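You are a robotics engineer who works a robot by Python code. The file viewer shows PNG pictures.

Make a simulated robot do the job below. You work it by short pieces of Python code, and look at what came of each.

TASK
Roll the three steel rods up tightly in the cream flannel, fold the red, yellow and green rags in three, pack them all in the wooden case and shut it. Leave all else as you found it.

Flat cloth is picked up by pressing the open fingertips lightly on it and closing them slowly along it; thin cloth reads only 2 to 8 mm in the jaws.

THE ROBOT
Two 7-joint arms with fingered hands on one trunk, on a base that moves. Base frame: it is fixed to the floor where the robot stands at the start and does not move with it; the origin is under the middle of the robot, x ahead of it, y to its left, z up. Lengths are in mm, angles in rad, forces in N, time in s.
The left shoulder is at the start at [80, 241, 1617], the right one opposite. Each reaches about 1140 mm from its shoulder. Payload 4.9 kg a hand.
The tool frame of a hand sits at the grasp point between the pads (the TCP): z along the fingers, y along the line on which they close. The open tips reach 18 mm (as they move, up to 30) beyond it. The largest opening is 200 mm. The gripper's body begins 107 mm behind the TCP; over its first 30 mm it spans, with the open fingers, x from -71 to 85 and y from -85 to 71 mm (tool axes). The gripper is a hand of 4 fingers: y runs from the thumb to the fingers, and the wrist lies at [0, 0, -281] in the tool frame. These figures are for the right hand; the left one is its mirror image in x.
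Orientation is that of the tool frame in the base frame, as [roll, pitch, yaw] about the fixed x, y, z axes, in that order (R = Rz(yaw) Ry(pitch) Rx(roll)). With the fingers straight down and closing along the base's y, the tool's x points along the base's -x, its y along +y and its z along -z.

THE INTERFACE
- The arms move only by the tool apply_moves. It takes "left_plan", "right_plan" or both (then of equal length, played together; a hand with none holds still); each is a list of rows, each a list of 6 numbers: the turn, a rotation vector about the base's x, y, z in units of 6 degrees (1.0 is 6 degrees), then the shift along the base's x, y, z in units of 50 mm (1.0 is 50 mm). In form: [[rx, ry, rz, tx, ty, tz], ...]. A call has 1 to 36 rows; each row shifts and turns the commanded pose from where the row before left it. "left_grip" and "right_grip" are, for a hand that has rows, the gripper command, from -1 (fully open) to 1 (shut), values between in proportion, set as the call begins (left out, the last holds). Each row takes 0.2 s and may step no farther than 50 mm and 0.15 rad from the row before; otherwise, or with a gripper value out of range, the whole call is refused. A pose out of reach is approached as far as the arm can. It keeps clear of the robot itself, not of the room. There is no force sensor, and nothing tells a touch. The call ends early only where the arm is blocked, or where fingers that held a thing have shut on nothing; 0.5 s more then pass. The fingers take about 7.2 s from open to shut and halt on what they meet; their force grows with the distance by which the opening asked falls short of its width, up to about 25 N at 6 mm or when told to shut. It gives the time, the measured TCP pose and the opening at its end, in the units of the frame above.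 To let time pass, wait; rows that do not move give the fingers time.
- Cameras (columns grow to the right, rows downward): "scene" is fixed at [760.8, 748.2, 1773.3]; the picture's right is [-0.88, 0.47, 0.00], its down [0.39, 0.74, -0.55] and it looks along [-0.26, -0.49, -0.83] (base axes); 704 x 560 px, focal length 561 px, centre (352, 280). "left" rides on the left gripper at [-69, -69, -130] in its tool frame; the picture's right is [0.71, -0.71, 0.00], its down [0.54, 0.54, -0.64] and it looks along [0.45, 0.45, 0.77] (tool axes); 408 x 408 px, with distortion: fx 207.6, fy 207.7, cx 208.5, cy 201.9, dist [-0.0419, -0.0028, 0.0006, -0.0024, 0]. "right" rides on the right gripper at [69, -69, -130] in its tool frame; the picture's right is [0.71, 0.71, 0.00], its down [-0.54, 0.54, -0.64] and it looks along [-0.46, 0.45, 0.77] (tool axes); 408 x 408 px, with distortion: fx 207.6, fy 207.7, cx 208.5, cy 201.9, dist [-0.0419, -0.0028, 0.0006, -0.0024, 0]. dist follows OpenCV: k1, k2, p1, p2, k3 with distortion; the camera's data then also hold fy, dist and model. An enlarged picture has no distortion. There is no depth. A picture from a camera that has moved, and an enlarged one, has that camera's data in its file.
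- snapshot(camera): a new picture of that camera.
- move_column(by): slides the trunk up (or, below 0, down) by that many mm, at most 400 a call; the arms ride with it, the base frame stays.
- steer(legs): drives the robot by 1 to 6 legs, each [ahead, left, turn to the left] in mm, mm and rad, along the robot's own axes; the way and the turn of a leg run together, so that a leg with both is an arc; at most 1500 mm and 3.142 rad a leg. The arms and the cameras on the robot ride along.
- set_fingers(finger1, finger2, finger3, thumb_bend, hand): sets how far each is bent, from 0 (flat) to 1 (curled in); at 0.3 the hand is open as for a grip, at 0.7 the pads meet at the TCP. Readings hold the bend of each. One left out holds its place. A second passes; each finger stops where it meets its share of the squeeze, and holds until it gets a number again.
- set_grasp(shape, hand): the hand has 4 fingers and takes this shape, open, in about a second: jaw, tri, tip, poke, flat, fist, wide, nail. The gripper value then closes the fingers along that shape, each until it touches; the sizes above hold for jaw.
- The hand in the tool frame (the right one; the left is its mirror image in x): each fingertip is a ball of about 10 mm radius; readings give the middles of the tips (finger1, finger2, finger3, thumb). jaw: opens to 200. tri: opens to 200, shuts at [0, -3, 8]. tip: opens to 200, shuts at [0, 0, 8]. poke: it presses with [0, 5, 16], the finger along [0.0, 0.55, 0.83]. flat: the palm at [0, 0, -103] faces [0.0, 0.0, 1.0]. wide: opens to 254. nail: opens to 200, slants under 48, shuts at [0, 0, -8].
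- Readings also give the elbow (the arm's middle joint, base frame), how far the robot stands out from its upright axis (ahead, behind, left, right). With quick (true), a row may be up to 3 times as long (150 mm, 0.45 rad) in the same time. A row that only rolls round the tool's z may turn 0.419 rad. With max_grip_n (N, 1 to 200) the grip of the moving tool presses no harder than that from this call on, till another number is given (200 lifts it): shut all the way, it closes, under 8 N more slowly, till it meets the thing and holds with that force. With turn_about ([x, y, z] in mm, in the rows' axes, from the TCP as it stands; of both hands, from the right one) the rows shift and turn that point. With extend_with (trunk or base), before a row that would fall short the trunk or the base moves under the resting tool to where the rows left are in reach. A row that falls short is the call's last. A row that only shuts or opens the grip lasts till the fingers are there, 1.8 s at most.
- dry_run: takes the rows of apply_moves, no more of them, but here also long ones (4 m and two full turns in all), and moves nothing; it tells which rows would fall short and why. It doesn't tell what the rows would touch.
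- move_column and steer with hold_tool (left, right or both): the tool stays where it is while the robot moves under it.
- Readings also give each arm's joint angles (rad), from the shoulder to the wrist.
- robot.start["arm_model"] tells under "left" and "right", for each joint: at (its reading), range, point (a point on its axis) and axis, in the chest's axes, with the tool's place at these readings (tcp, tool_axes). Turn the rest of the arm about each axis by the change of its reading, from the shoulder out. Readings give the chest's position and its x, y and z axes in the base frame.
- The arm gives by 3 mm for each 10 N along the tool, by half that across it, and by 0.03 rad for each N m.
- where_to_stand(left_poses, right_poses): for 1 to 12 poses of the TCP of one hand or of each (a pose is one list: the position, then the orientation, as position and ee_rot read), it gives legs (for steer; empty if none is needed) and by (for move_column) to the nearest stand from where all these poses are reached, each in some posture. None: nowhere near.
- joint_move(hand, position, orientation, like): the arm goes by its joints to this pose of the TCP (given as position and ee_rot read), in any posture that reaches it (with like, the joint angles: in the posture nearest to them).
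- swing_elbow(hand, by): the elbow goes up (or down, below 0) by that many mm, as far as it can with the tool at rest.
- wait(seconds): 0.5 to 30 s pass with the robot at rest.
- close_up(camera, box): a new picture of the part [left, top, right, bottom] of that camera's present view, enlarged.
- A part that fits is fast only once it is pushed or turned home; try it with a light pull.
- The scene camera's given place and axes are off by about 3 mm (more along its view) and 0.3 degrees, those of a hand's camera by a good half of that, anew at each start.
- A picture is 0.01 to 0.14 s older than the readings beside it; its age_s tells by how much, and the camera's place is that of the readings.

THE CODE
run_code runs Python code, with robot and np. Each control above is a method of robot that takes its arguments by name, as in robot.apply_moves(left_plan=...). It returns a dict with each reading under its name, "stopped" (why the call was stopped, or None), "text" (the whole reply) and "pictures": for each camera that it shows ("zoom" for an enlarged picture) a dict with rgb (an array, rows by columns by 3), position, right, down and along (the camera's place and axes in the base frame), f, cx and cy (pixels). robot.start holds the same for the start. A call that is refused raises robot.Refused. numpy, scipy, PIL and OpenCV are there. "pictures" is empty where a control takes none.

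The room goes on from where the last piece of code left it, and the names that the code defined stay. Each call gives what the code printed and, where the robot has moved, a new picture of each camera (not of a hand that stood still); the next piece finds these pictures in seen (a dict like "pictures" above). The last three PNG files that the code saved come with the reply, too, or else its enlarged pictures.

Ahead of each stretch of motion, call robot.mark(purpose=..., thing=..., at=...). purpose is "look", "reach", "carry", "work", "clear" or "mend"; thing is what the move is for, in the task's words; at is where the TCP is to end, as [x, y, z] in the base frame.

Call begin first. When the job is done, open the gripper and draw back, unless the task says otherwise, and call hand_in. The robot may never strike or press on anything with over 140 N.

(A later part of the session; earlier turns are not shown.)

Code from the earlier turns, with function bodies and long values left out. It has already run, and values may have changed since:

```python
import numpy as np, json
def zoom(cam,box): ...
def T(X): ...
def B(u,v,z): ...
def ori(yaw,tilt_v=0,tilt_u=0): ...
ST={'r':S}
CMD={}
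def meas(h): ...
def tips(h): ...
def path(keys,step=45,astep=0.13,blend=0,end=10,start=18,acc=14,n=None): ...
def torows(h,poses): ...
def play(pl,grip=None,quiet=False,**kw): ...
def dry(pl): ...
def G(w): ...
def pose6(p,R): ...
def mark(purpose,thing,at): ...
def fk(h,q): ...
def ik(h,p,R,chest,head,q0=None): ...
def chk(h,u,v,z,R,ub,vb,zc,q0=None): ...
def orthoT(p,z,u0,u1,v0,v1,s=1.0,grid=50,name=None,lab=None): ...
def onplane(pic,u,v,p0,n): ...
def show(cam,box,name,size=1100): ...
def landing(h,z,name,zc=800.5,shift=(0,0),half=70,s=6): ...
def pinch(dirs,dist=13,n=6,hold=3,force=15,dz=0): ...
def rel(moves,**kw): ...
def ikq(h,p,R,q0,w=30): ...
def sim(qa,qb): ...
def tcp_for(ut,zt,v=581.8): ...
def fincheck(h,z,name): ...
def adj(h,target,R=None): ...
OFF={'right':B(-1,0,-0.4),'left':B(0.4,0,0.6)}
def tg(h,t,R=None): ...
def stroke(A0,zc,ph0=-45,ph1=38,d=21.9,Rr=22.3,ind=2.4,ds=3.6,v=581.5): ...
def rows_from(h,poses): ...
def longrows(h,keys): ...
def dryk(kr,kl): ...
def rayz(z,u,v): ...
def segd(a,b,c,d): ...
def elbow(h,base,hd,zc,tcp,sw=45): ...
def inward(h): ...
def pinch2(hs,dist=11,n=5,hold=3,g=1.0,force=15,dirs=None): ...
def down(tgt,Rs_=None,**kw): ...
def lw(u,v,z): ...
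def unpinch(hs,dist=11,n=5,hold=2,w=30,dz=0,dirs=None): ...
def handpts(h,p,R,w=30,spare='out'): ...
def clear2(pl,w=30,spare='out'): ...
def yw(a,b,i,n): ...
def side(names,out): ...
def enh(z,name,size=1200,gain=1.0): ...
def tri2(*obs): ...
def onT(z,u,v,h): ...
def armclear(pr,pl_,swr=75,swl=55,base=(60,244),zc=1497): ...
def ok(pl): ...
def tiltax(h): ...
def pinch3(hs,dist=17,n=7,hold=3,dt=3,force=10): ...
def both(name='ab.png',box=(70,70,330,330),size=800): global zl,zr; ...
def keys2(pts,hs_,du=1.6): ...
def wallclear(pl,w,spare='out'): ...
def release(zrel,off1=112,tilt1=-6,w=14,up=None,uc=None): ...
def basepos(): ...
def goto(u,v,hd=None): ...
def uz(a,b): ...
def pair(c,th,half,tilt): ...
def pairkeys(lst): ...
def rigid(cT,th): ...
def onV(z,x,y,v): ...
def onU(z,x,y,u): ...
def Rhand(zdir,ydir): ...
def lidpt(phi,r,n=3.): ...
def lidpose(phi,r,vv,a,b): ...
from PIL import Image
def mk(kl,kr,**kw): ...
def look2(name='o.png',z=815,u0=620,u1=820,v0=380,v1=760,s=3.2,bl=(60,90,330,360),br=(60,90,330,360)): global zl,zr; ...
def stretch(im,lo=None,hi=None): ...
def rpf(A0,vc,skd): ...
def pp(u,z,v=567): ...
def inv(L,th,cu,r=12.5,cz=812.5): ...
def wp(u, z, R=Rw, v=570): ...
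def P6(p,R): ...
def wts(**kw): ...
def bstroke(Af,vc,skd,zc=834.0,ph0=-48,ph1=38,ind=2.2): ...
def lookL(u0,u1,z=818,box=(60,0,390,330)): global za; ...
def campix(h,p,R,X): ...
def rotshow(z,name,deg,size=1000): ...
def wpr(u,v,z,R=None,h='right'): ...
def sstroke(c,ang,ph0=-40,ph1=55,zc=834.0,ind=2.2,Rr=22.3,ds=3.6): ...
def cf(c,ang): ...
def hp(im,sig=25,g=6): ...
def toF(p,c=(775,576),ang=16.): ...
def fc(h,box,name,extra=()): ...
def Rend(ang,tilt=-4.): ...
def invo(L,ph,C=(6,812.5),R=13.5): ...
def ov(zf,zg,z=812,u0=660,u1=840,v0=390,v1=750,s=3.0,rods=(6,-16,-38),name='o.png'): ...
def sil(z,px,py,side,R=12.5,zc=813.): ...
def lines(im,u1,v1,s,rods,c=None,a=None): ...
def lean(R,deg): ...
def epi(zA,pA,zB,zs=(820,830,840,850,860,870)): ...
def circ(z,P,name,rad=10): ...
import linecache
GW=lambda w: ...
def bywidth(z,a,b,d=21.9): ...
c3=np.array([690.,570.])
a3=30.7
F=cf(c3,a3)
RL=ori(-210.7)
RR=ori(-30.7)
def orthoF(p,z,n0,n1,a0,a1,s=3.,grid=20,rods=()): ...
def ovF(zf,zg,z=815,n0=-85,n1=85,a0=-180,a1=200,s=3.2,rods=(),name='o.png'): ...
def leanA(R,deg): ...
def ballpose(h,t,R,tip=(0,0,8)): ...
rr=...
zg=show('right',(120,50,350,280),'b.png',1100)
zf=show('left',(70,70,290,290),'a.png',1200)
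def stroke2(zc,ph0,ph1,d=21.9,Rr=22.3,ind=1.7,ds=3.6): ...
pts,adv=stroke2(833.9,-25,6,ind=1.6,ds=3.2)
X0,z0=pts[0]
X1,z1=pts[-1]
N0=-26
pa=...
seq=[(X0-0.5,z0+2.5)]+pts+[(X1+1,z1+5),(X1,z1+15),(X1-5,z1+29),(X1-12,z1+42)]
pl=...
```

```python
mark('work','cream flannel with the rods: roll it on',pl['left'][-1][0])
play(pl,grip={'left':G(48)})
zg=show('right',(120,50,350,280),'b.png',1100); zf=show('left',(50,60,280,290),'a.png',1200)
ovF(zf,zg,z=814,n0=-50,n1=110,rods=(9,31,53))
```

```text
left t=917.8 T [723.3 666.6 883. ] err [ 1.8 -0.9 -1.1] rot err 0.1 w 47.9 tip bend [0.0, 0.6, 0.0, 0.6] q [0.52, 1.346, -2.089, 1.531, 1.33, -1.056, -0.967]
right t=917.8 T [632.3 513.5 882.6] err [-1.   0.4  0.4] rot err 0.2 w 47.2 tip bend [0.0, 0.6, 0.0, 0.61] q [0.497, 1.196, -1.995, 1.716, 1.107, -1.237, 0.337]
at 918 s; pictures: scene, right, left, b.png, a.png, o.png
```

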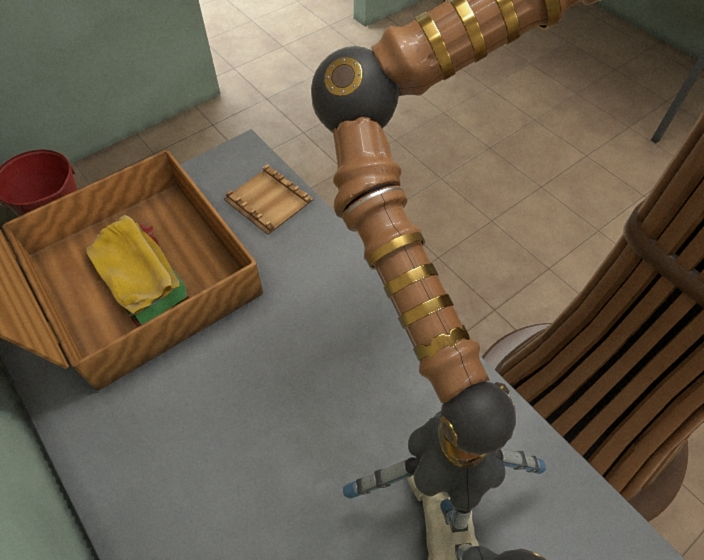

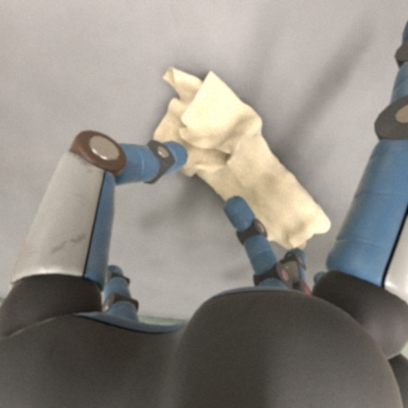

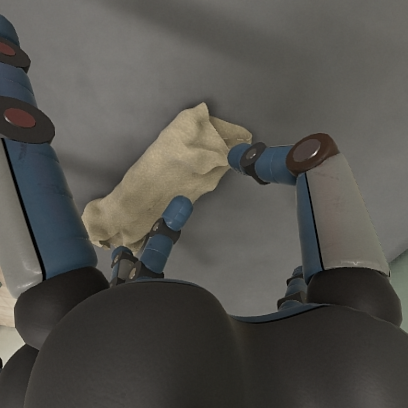

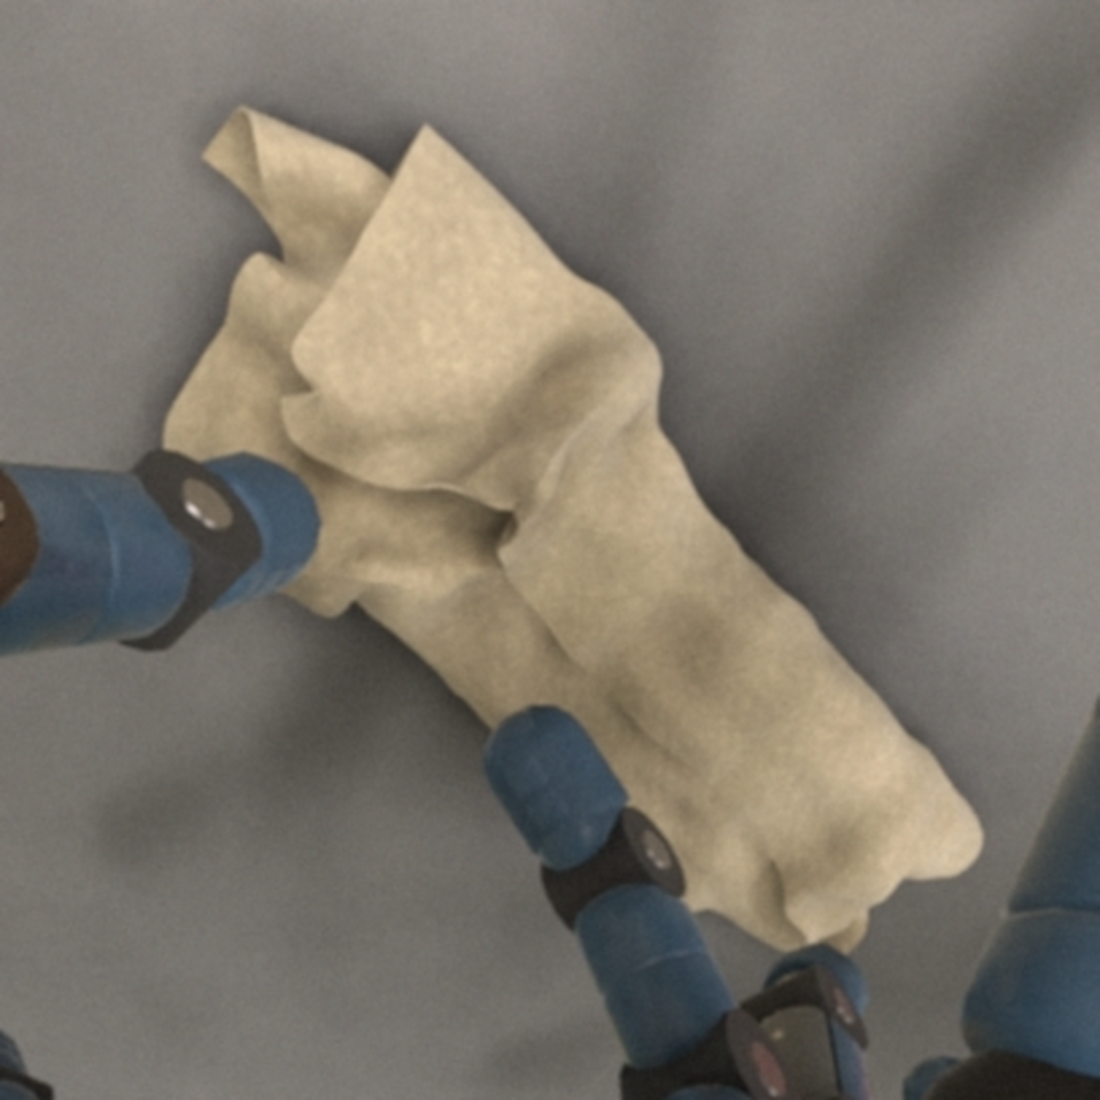

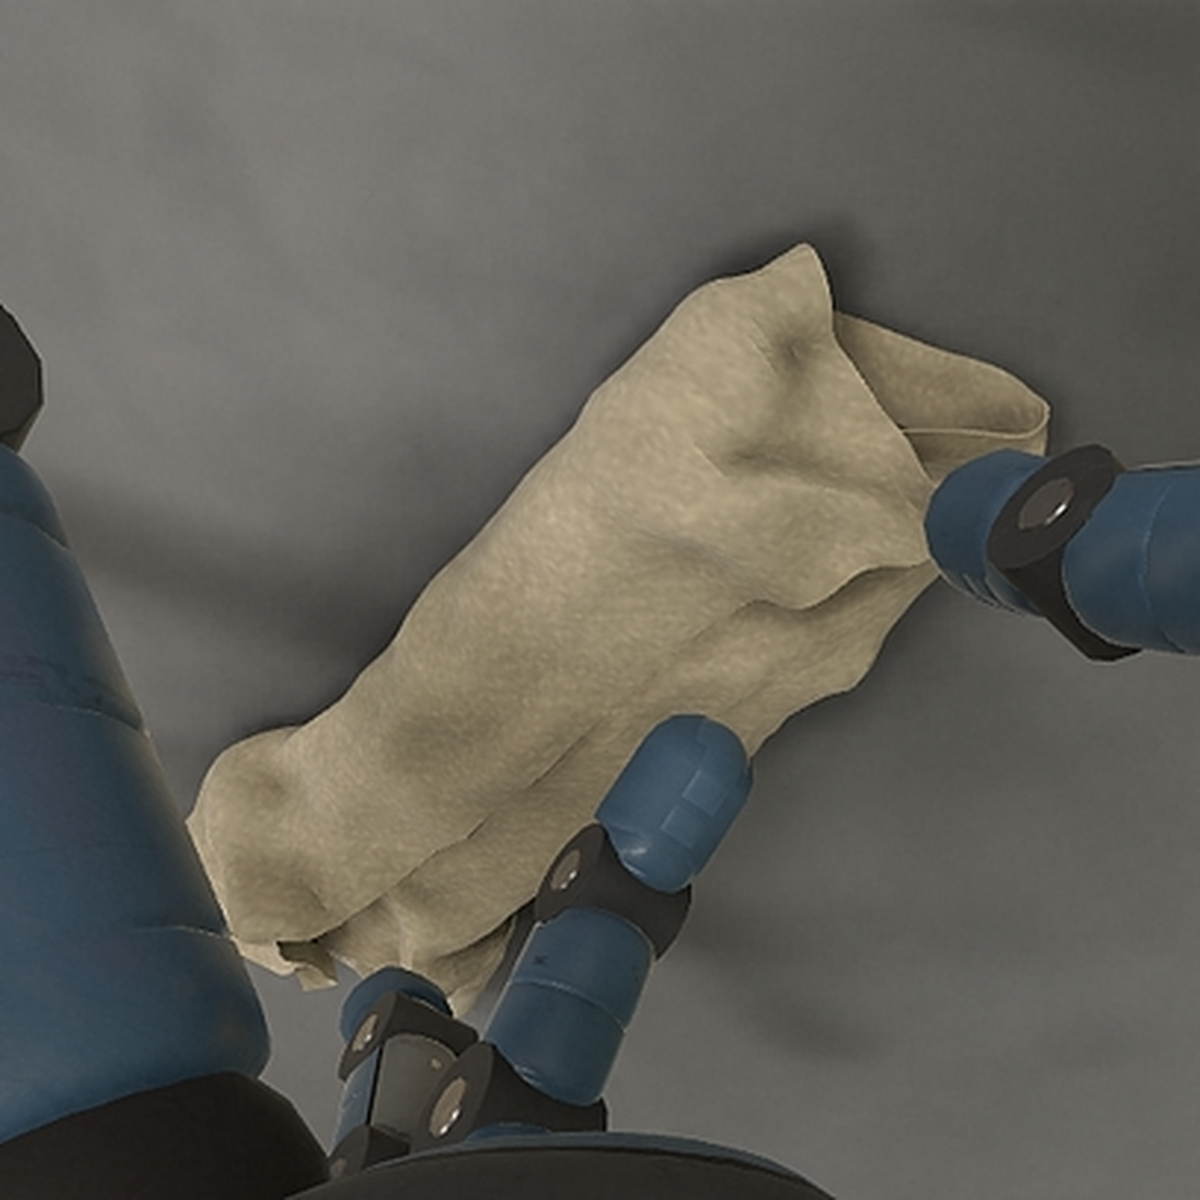

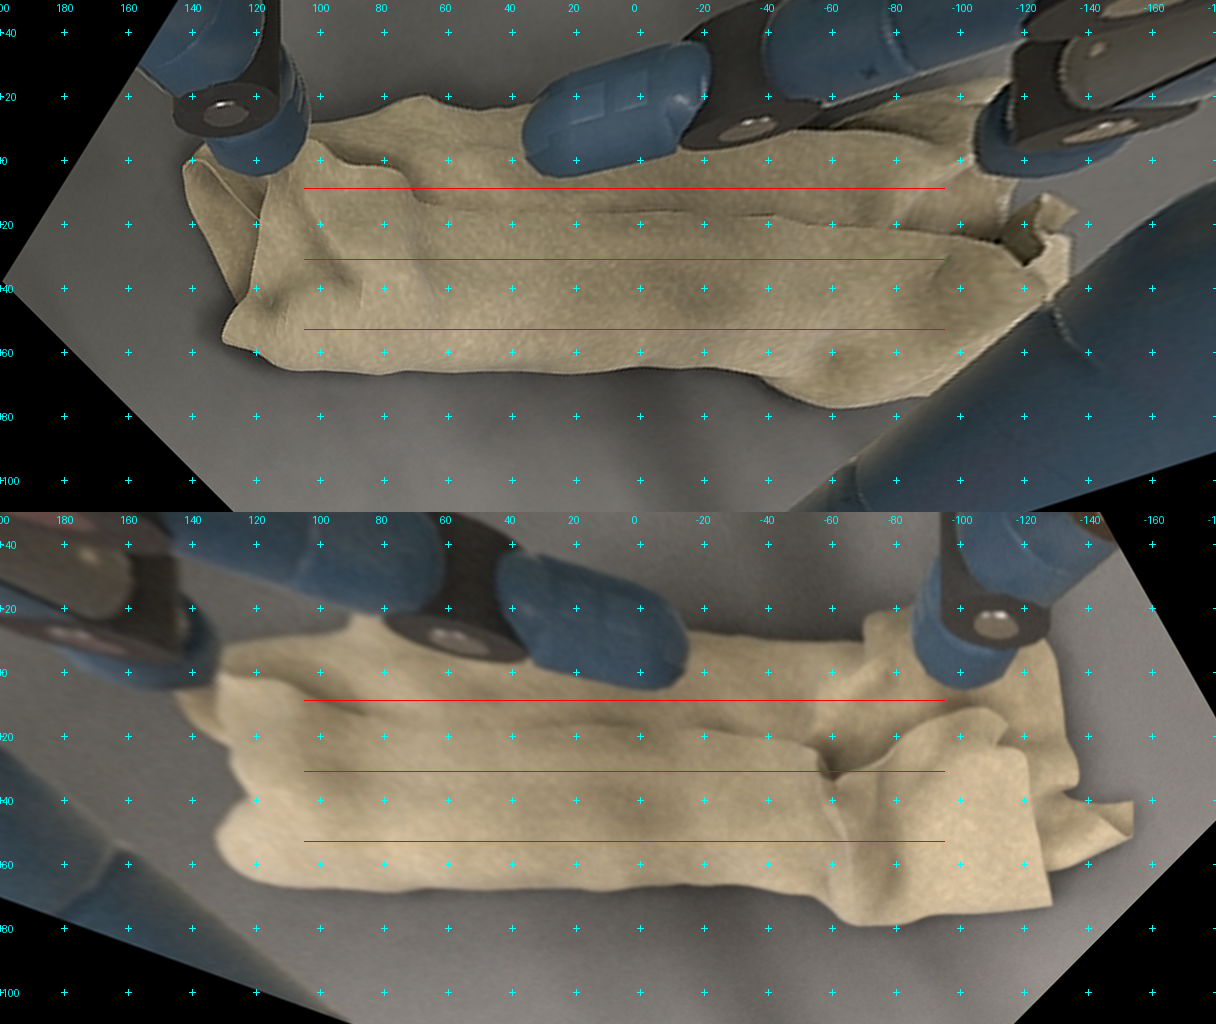

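```python
print('near L',[sil(zf,*p,1,R=13) for p in ((650,335),(580,415),(510,497),(435,575),(385,650),(345,695))],'R',[sil(zg,*p,1,R=13) for p in ((700,500),(745,555),(800,605),(860,675),(915,738))])
print('far L',[sil(zf,*p,-1,R=11.7) for p in ((880,650),(850,690),(780,722),(530,903),(450,948))],'R',[sil(zg,*p,-1,R=11.7) for p in ((360,603),(420,660),(485,722))])
def campix(h,p,R,X):
    m=-1 if h=='left' else 1
    o=p+R.apply([69*m,-69,-130]); d=R.inv().apply(np.array(X)-o)
    r_,dn,al=((0.71,0.71,0),(-0.54,0.54,-0.64),(-0.46,0.45,0.77)) if h=='right' else ((0.71,-0.71,0),(0.54,0.54,-0.64),(0.45,0.45,0.77))
    return np.round([208.5+207.6*(d@r_)/(d@al),202+207.6*(d@dn)/(d@al)]),np.round(T(o))
for t,R in ((F(60,-290,905),leanA(RR,25)),(F(70,-270,900),leanA(ori(-22),35)),(F(90,-260,905),leanA(ori(-12),35))):
    print([campix('right',B(*t),R,B(*F(31,a,825)))[0].tolist() for a in (-100,0,100)],campix('right',B(*t),R,B(*F(31,0,825)))[1], np.round(min(T(x)[2] for x in handpts('right',B(*t),R,200)[0])))
```

```text
near L [(53.1, 97.8), (53.1, 75.7), (52.9, 50.8), (53.9, 23.1), (51.4, -2.9), (51.5, -21.7)] R [(53.2, -32.1), (52.8, -12.5), (54.9, 9.3), (54.8, 39.7), (55.0, 70.6)]
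far L [(-4.0, 79.2), (-7.3, 66.0), (-2.3, 46.9), (2.5, -53.2), (7.7, -87.3)] R [(3.8, -68.1), (2.2, -45.3), (0.2, -17.8)]
[[254.0, 193.0], [277.0, 205.0], [294.0, 213.0]] [371. 285. 994.] 851.0
[[224.0, 182.0], [244.0, 193.0], [257.0, 200.0]] [371. 284. 961.] 831.0
[[199.0, 184.0], [218.0, 196.0], [231.0, 205.0]] [368. 289. 961.] 839.0
at 918 s; pictures: none, as the robot has not moved
```

```python
import inspect
print(meas('left'), meas('right'))
```

```text
(array([597.6, 781.3, 883. ]), Rotation.from_matrix(array([[ 0.9, -0.4, -0. ],
                            [-0.4, -0.9,  0. ],
                            [-0. , -0. , -1. ]]))) (array([534.4, 614.8, 882.6]), Rotation.from_matrix(array([[-0.9,  0.4,  0. ],
                            [ 0.4,  0.9,  0. ],
                            [ 0. ,  0. , -1. ]])))
at 918 s; pictures: none, as the robot has not moved
```

```python
print(ST['r']['text'])
s=robot.snapshot(camera='scene')['pictures']['scene']; Image.fromarray(s['rgb']).resize((1408,1120),Image.LANCZOS).save('a.png')
l=robot.snapshot(camera='left')['pictures']['left']; r_=robot.snapshot(camera='right')['pictures']['right']
im=Image.new('RGB',(1632,816)); im.paste(Image.fromarray(l['rgb']).resize((816,816),Image.LANCZOS),(0,0)); im.paste(Image.fromarray(r_['rgb']).resize((816,816),Image.LANCZOS),(816,0)); im.save('b.png')
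```

```text
t: 917.8
left_position: [597.6, 781.3, 883.0]
left_ee_rot: [3.142, 0.002, -0.363]
left_grip_width: 47.9
left_shape: tip
left_bend: [0.0, 0.6, 0.0, 0.6]
left_fingertips: [[-145.5, -0.2, -13.3], [0.1, 33.9, 7.4], [144.5, -0.4, -12.7], [-0.4, -34.4, 7.9]]
left_joint angles: [0.52, 1.346, -2.089, 1.531, 1.33, -1.056, -0.967]
left_elbow: [357.0, 1049.0, 1378.0]
right_position: [534.4, 614.8, 882.6]
right_ee_rot: [-3.142, 0.0, 2.782]
right_grip_width: 47.2
right_shape: tip
right_bend: [0.0, 0.6, 0.0, 0.61]
right_fingertips: [[146.1, -0.1, -12.6], [0.1, 33.3, 8.0], [-144.3, -0.1, -11.1], [-0.3, -33.7, 9.6]]
right_joint angles: [0.497, 1.196, -1.995, 1.716, 1.107, -1.237, 0.337]
right_elbow: [482.0, 230.0, 1319.0]
left joints allow a turn about the tool's z of: [1.92, -4.538]
right joints allow a turn about the tool's z of: [3.316, -3.491]
trunk travel left (down, up): [-517.0, 323.0]
robot x, y, heading: [-38.6, 550.8, 0.166]
stands out: [810.0, 300.0, 510.0, 480.0]
chest position: [-30.1, 553.3, 1498.1]
chest axes: [[0.9859, 0.1672, -0.0052], [-0.1672, 0.9859, -0.0003], [0.005, 0.0012, 1.0]]
at 918 s; pictures: a.png, b.png
```

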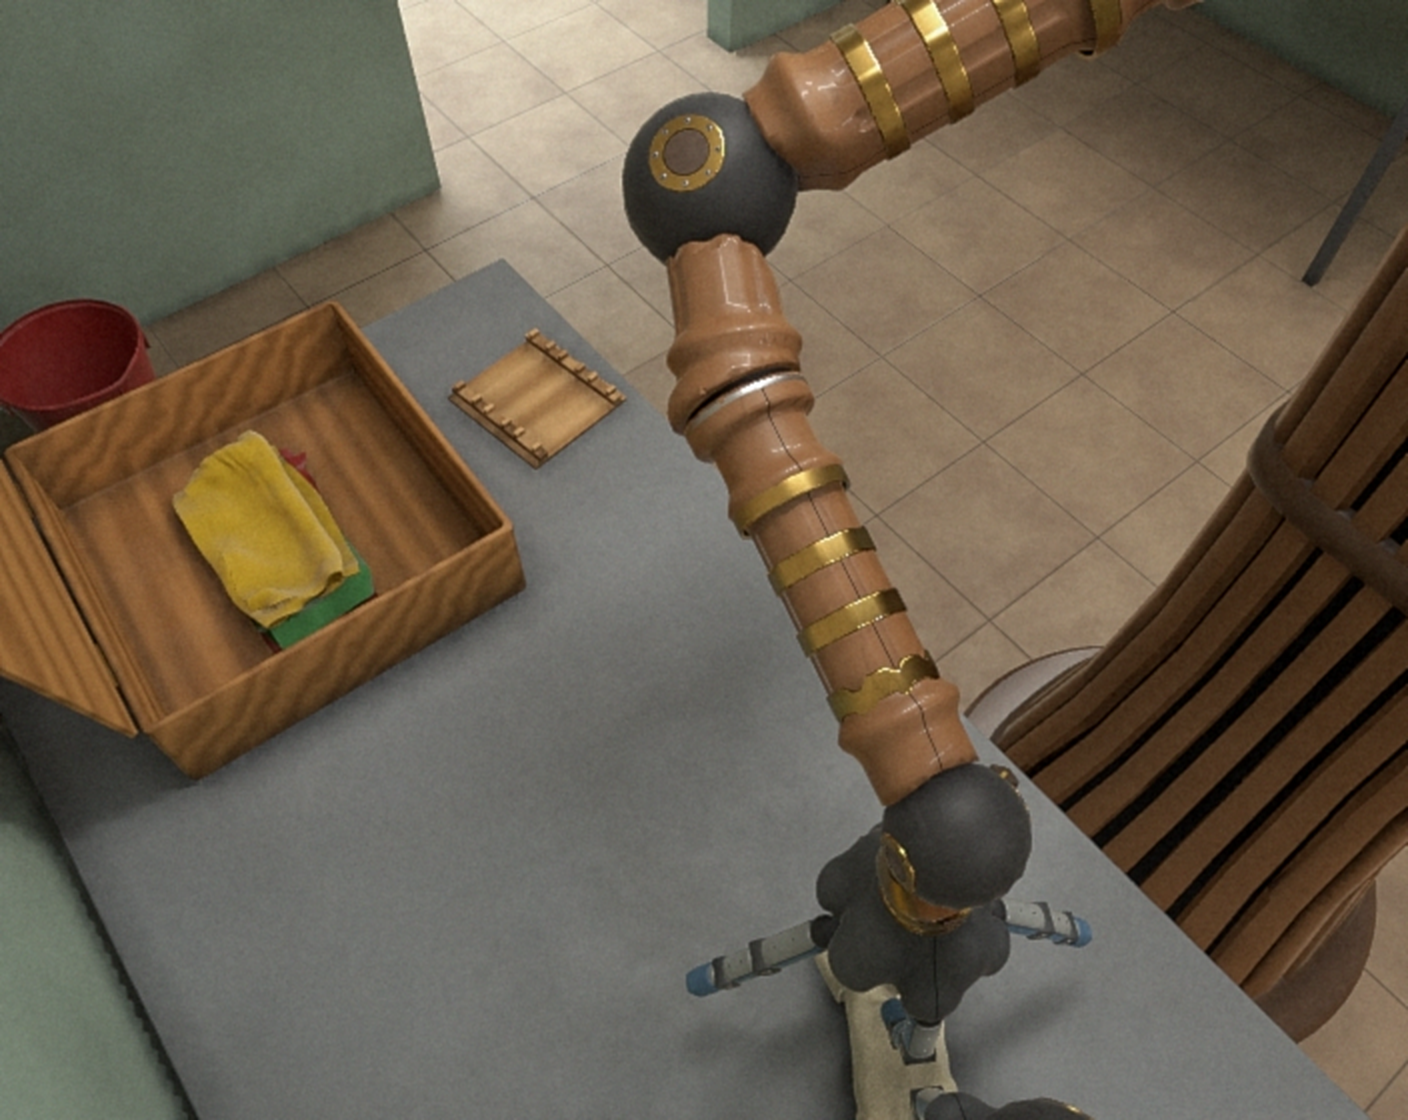

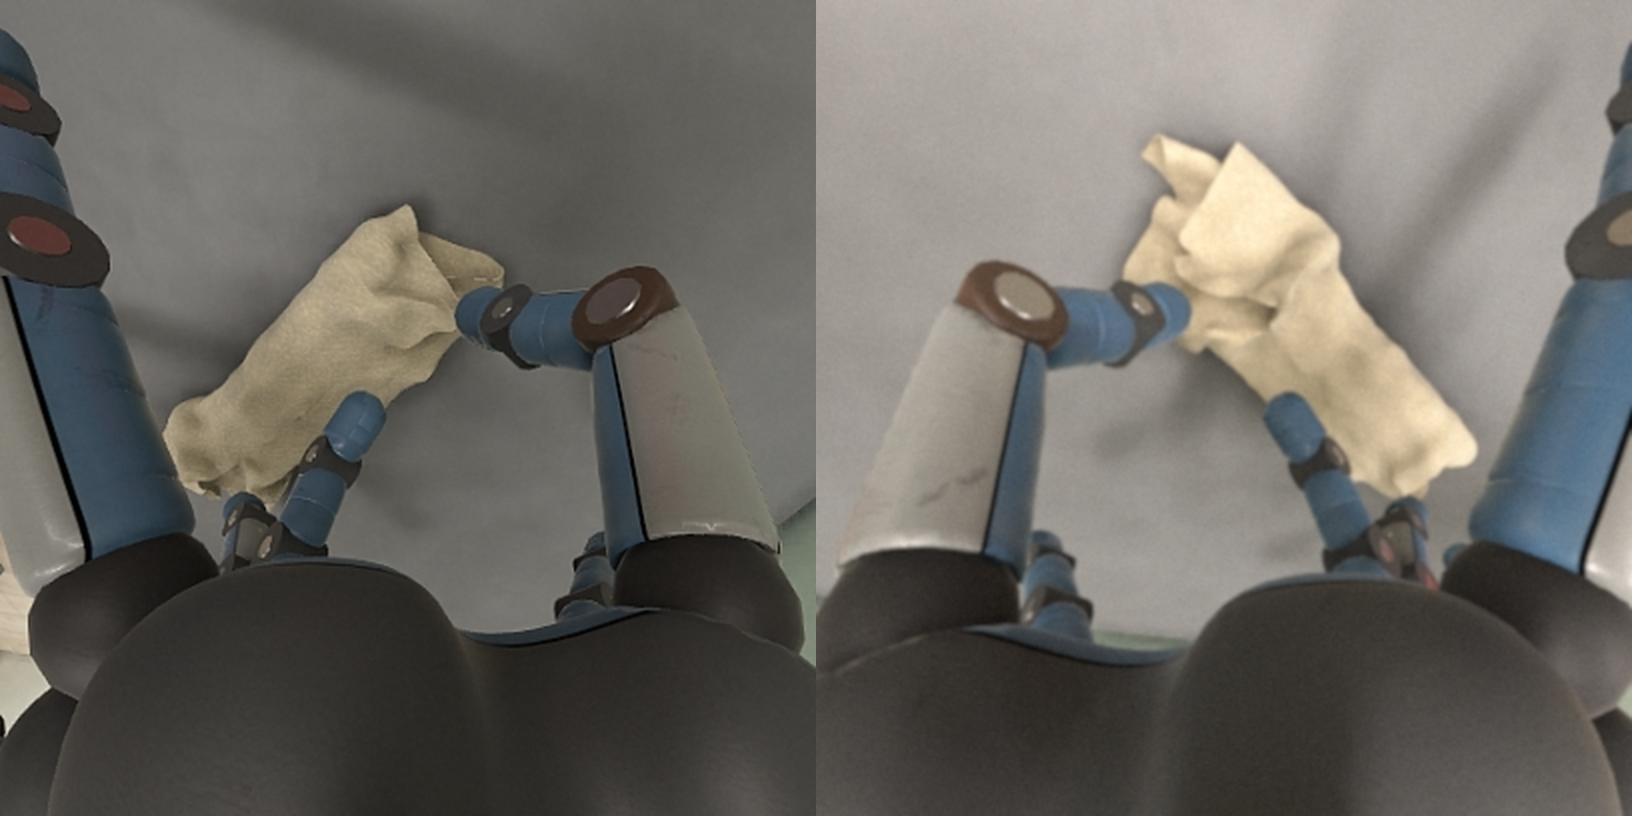

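```python
zl=show('left',(60,80,280,300),'a.png',1000); zr=show('right',(130,50,350,270),'b.png',1000)
ovF(zl,zr,z=820,n0=-50,n1=110,a0=-180,a1=180,s=3.4,rods=[(53.2,-97,103),(31.3,-97.5,102.5),(9.4,-97,103)],name='o.png')
```

```text
at 918 s; pictures: a.png, b.png, o.png
```

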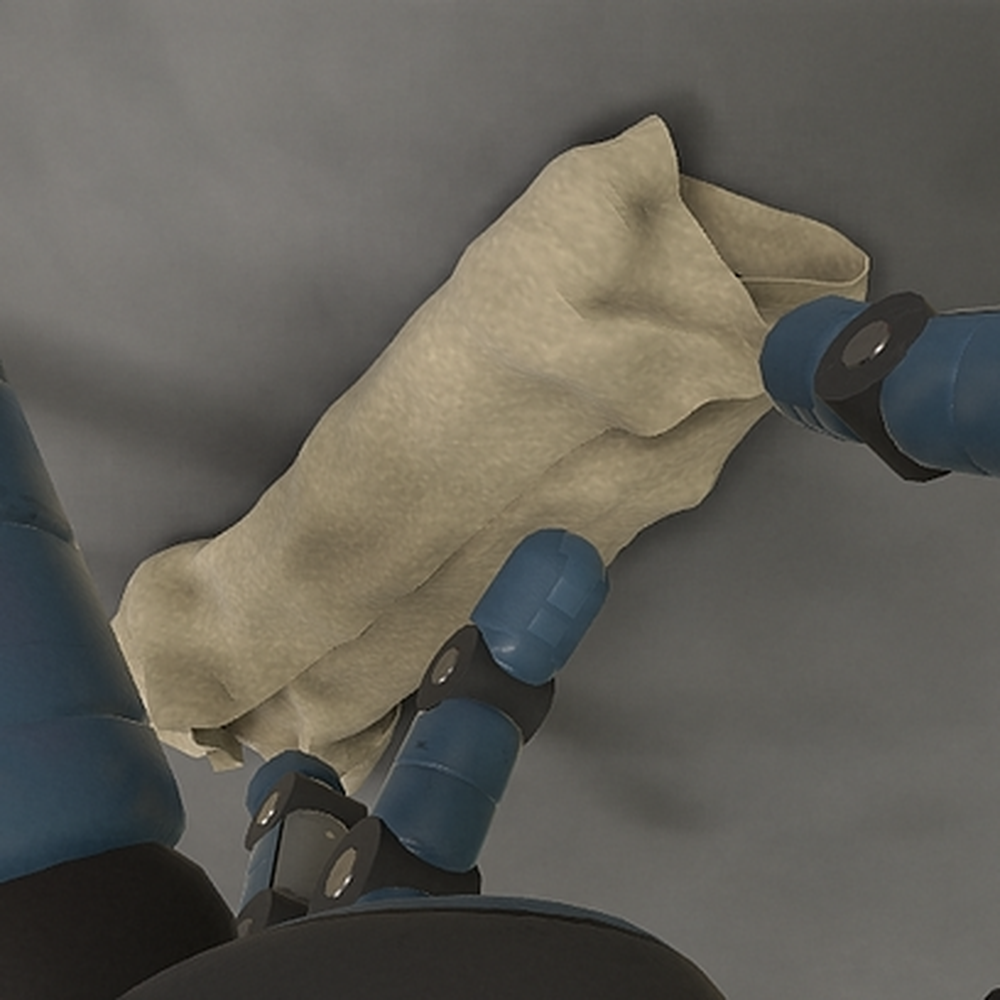

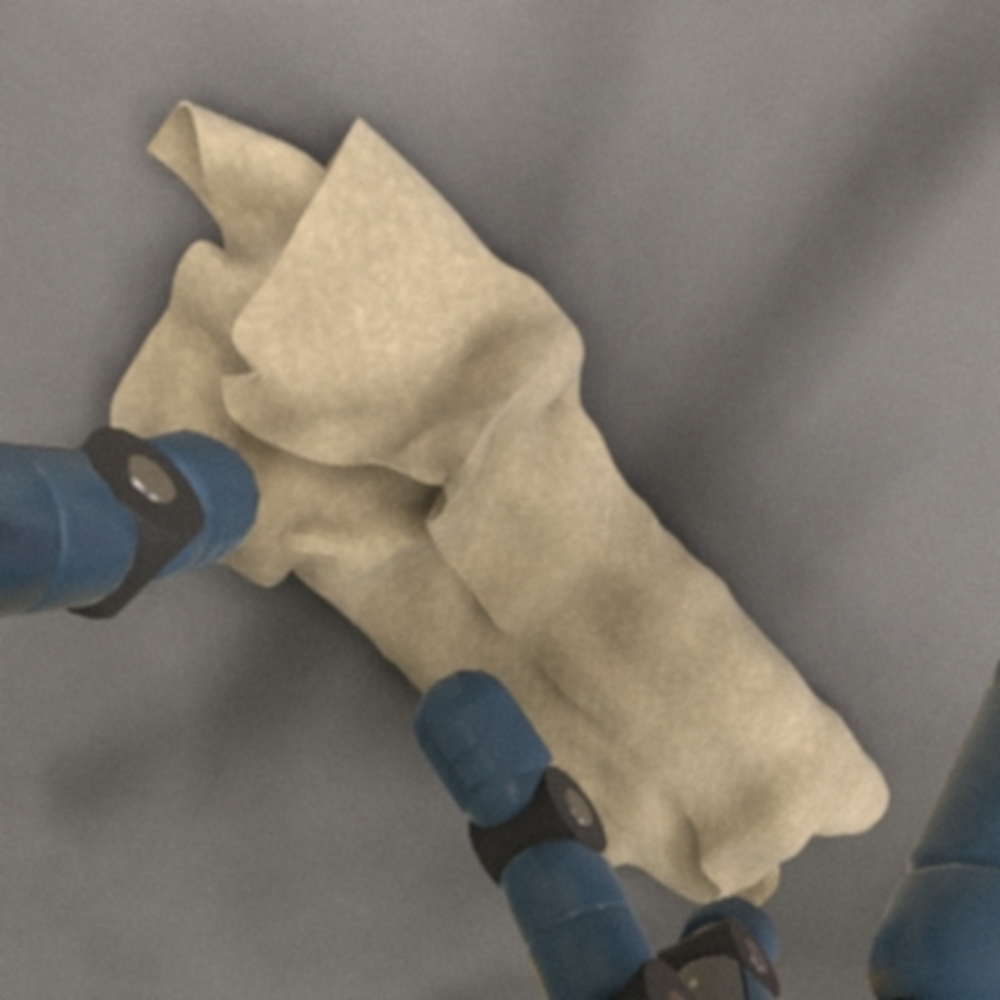

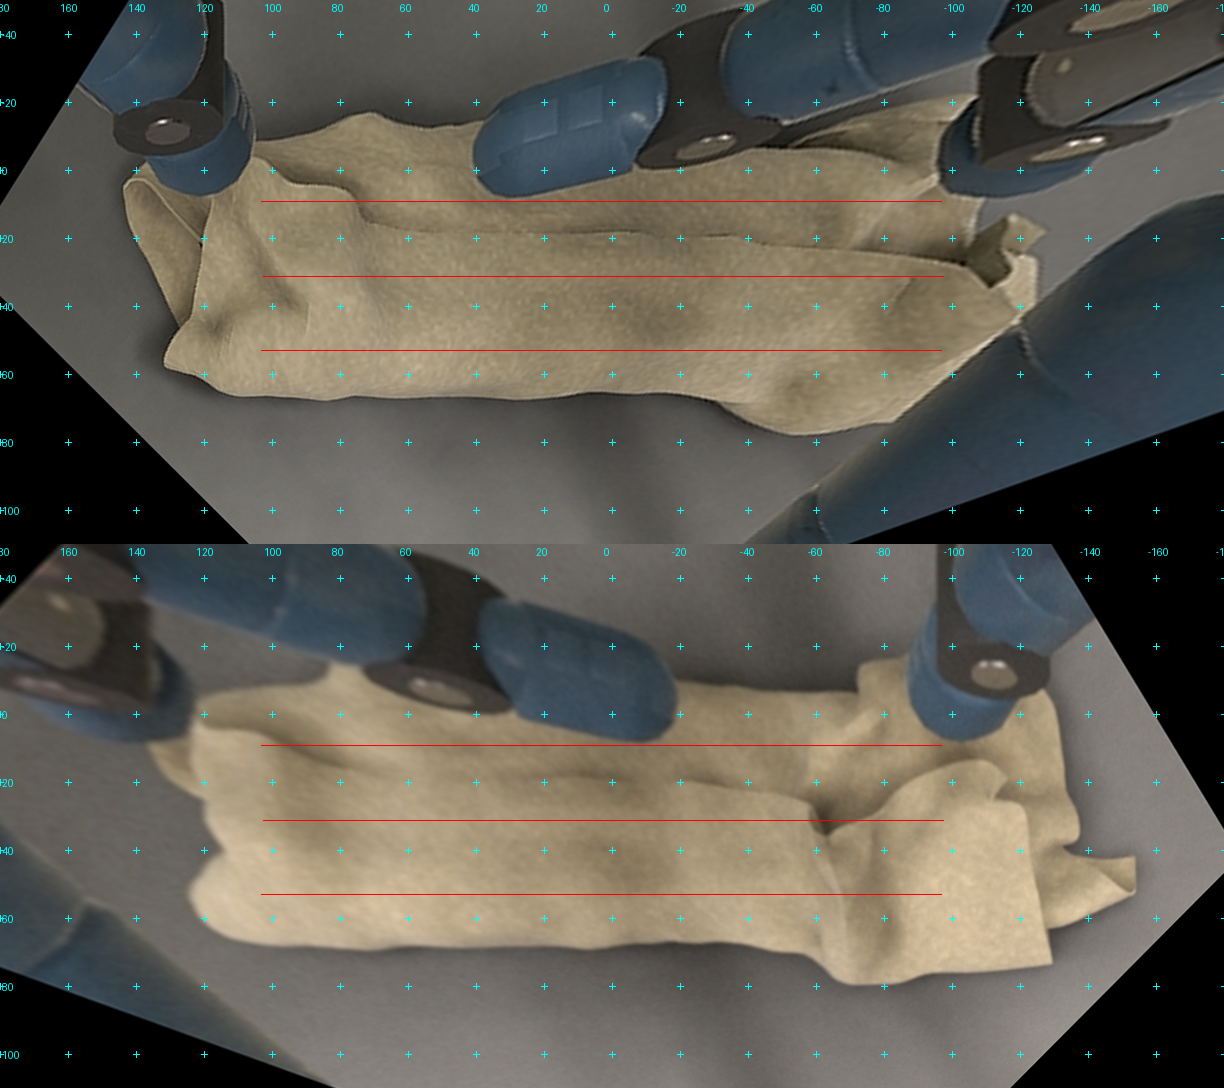

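```python
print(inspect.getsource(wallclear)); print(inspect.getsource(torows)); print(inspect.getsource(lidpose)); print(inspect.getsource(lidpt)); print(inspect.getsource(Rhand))
for h in ('left','right'): OFF[h]=meas(h)[0]-CMD[h][0]; print(h,OFF[h],toF(T(meas(h)[0]),c3,a3))
print(F(31.3,2.5,821.5),F(70,-270,900))
Rv=leanA(ori(-22),35)
pl=path({'right':[tg('right',F(45,-190,905),leanA(ori(-26),17)),tg('right',F(70,-285,900),Rv)],'left':[tg('left',F(26,70,880),RL),tg('left',F(31.3,2.5,868),RL)]},step=35,blend=15)
print(len(pl['left']),ok(pl),clear2(pl,48),clear2(pl,120),clear2(pl,228))
for X in [F(31,-97,813),F(31,102,813),F(31,-97,860)]: print(campix('right',*pl['right'][-1],B(*X)))
import linecache,re
# earlier use of set_fingers for the end grip
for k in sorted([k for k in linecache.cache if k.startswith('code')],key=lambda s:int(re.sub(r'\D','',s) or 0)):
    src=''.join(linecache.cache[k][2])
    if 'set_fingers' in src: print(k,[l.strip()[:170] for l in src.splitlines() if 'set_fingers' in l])
```

```text
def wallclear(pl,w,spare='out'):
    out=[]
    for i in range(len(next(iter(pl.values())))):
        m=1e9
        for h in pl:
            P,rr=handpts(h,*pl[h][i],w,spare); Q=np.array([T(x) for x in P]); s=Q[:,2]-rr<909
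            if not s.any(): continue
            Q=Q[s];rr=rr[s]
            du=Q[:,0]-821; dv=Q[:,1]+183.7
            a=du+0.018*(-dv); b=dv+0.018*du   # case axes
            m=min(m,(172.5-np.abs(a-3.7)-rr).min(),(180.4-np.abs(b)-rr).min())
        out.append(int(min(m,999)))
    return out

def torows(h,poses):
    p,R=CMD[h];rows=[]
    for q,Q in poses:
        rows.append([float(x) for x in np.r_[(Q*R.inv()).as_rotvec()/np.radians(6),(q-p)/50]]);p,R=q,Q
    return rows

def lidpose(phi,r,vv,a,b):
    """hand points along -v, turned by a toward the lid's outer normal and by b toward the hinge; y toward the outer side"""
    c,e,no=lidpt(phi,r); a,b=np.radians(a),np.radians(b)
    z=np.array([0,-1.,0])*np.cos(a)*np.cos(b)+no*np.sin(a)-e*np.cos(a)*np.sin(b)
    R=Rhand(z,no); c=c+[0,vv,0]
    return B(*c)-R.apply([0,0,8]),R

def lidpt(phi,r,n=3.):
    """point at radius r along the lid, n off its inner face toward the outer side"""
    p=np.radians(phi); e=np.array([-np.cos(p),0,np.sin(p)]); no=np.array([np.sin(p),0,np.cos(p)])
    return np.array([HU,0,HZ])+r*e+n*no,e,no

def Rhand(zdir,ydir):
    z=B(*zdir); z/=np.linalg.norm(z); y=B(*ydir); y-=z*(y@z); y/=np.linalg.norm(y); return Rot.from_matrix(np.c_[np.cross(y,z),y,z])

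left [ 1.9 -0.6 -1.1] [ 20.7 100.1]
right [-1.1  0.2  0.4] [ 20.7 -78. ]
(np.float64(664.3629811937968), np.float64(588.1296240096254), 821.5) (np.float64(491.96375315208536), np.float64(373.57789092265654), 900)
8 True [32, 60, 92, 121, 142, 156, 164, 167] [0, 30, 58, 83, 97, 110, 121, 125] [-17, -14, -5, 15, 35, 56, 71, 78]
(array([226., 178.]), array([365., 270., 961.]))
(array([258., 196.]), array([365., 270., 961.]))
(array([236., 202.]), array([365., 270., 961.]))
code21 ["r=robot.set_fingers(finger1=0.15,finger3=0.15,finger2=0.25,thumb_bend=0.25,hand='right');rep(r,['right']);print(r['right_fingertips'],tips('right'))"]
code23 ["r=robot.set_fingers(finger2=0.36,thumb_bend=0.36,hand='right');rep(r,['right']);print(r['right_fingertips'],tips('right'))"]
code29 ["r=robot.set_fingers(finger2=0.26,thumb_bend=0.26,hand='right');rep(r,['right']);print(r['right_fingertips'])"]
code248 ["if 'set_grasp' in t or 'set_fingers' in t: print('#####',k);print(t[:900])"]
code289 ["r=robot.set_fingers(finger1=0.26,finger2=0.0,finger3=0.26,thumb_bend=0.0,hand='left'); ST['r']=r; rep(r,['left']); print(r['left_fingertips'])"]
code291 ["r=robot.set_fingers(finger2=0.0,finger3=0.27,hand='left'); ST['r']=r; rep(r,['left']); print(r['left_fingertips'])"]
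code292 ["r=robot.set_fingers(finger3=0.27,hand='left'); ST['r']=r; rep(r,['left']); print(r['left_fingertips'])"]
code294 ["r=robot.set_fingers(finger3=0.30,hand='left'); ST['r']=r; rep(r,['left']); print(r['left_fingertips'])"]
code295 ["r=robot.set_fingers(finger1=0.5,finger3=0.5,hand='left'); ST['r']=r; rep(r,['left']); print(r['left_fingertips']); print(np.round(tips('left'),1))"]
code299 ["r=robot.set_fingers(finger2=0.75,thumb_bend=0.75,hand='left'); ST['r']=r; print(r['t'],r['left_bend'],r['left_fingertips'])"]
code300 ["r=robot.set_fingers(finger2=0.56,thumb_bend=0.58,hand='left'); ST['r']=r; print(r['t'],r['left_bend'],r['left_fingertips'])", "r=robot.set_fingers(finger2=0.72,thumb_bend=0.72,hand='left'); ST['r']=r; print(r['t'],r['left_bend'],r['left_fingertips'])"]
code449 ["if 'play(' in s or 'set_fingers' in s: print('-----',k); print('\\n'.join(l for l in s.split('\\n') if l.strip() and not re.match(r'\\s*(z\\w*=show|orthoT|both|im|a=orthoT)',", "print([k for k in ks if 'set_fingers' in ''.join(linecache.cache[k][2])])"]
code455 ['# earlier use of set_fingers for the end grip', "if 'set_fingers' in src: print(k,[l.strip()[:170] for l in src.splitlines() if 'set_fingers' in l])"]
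at 918 s; pictures: scene
```

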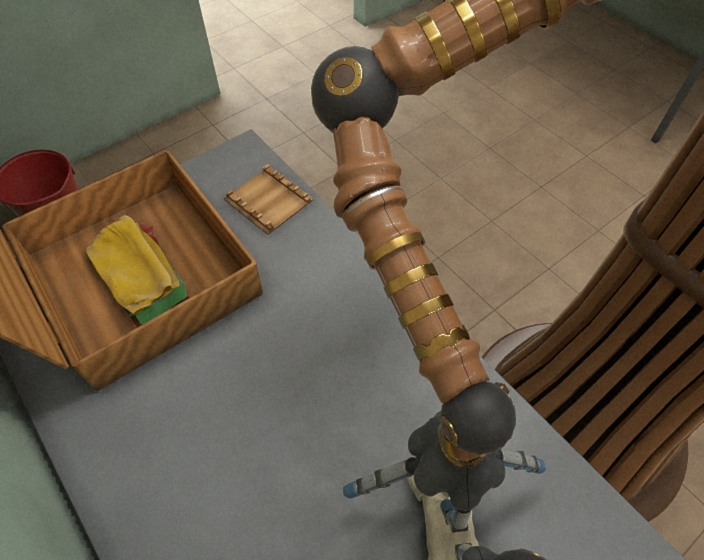

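```python
mark('reach','the flannel roll with the steel rods',B(*F(31.3,2.5,821.5)))
pl=path({'right':[tg('right',F(45,-190,908),leanA(ori(-26),17)),tg('right',F(70,-285,905),Rv)],'left':[tg('left',F(26,70,880),RL),tg('left',F(31.3,2.5,872),RL)]},step=22,blend=15)
print(len(pl['left']))
r=play(pl,grip={'left':G(200),'right':G(200)},max_grip_n=200)
print(r['left_fingertips'])
```

```text
11
right t=921.2 T [484.2 360.8 904.5] err [-1.1  0.5 -0.1] rot err 0.3 w 199.0 tip bend [0.0, 0.3, 0.0, 0.3] q [1.382, 1.285, -2.482, 2.232, 0.518, -0.538, 0.134]
left t=921.2 T [664.1 587.  871.5] err [ 1.5 -2.1 -1.6] rot err 0.1 w 199.2 tip bend [0.0, 0.3, 0.0, 0.3] q [0.419, 1.306, -2.094, 1.611, 1.243, -1.08, -0.754]
[[-145.5, -0.2, -13.3], [0.5, 109.3, 7.7], [144.5, -0.4, -12.7], [0.0, -110.1, 7.7]]
at 921 s; pictures: scene, right, left
```

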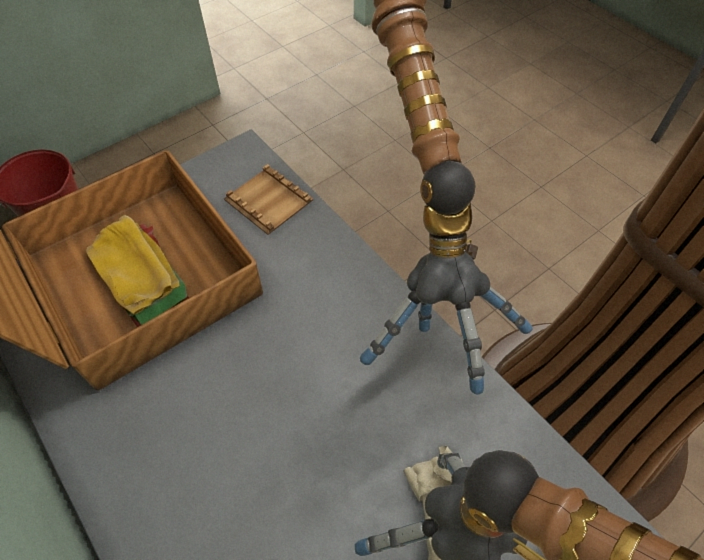

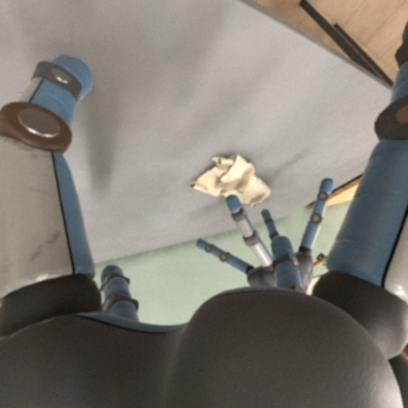

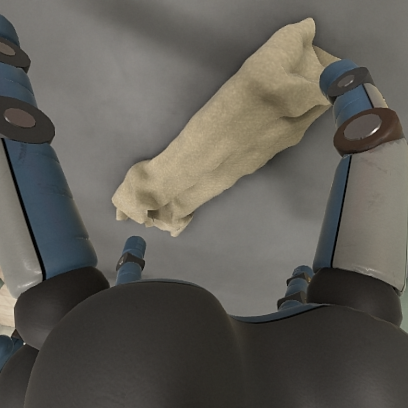

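```python
def showr(cam,box,name,size=1000,rot=180):
    z=zoom(cam,box);im=Image.fromarray(z['rgb']);k=size/max(im.size);im=im.resize((int(im.size[0]*k),int(im.size[1]*k)),Image.LANCZOS);im.rotate(rot,Image.BICUBIC).save(name);z['k']=k;return z
zr=showr('right',(180,130,290,240),'a.png',rot=195)
zs=show('scene',(385,425,505,545),'b.png',900)
zl=show('left',(90,0,400,260),'c.png',1200)
```

```text
at 921 s; pictures: a.png, b.png, c.png
```

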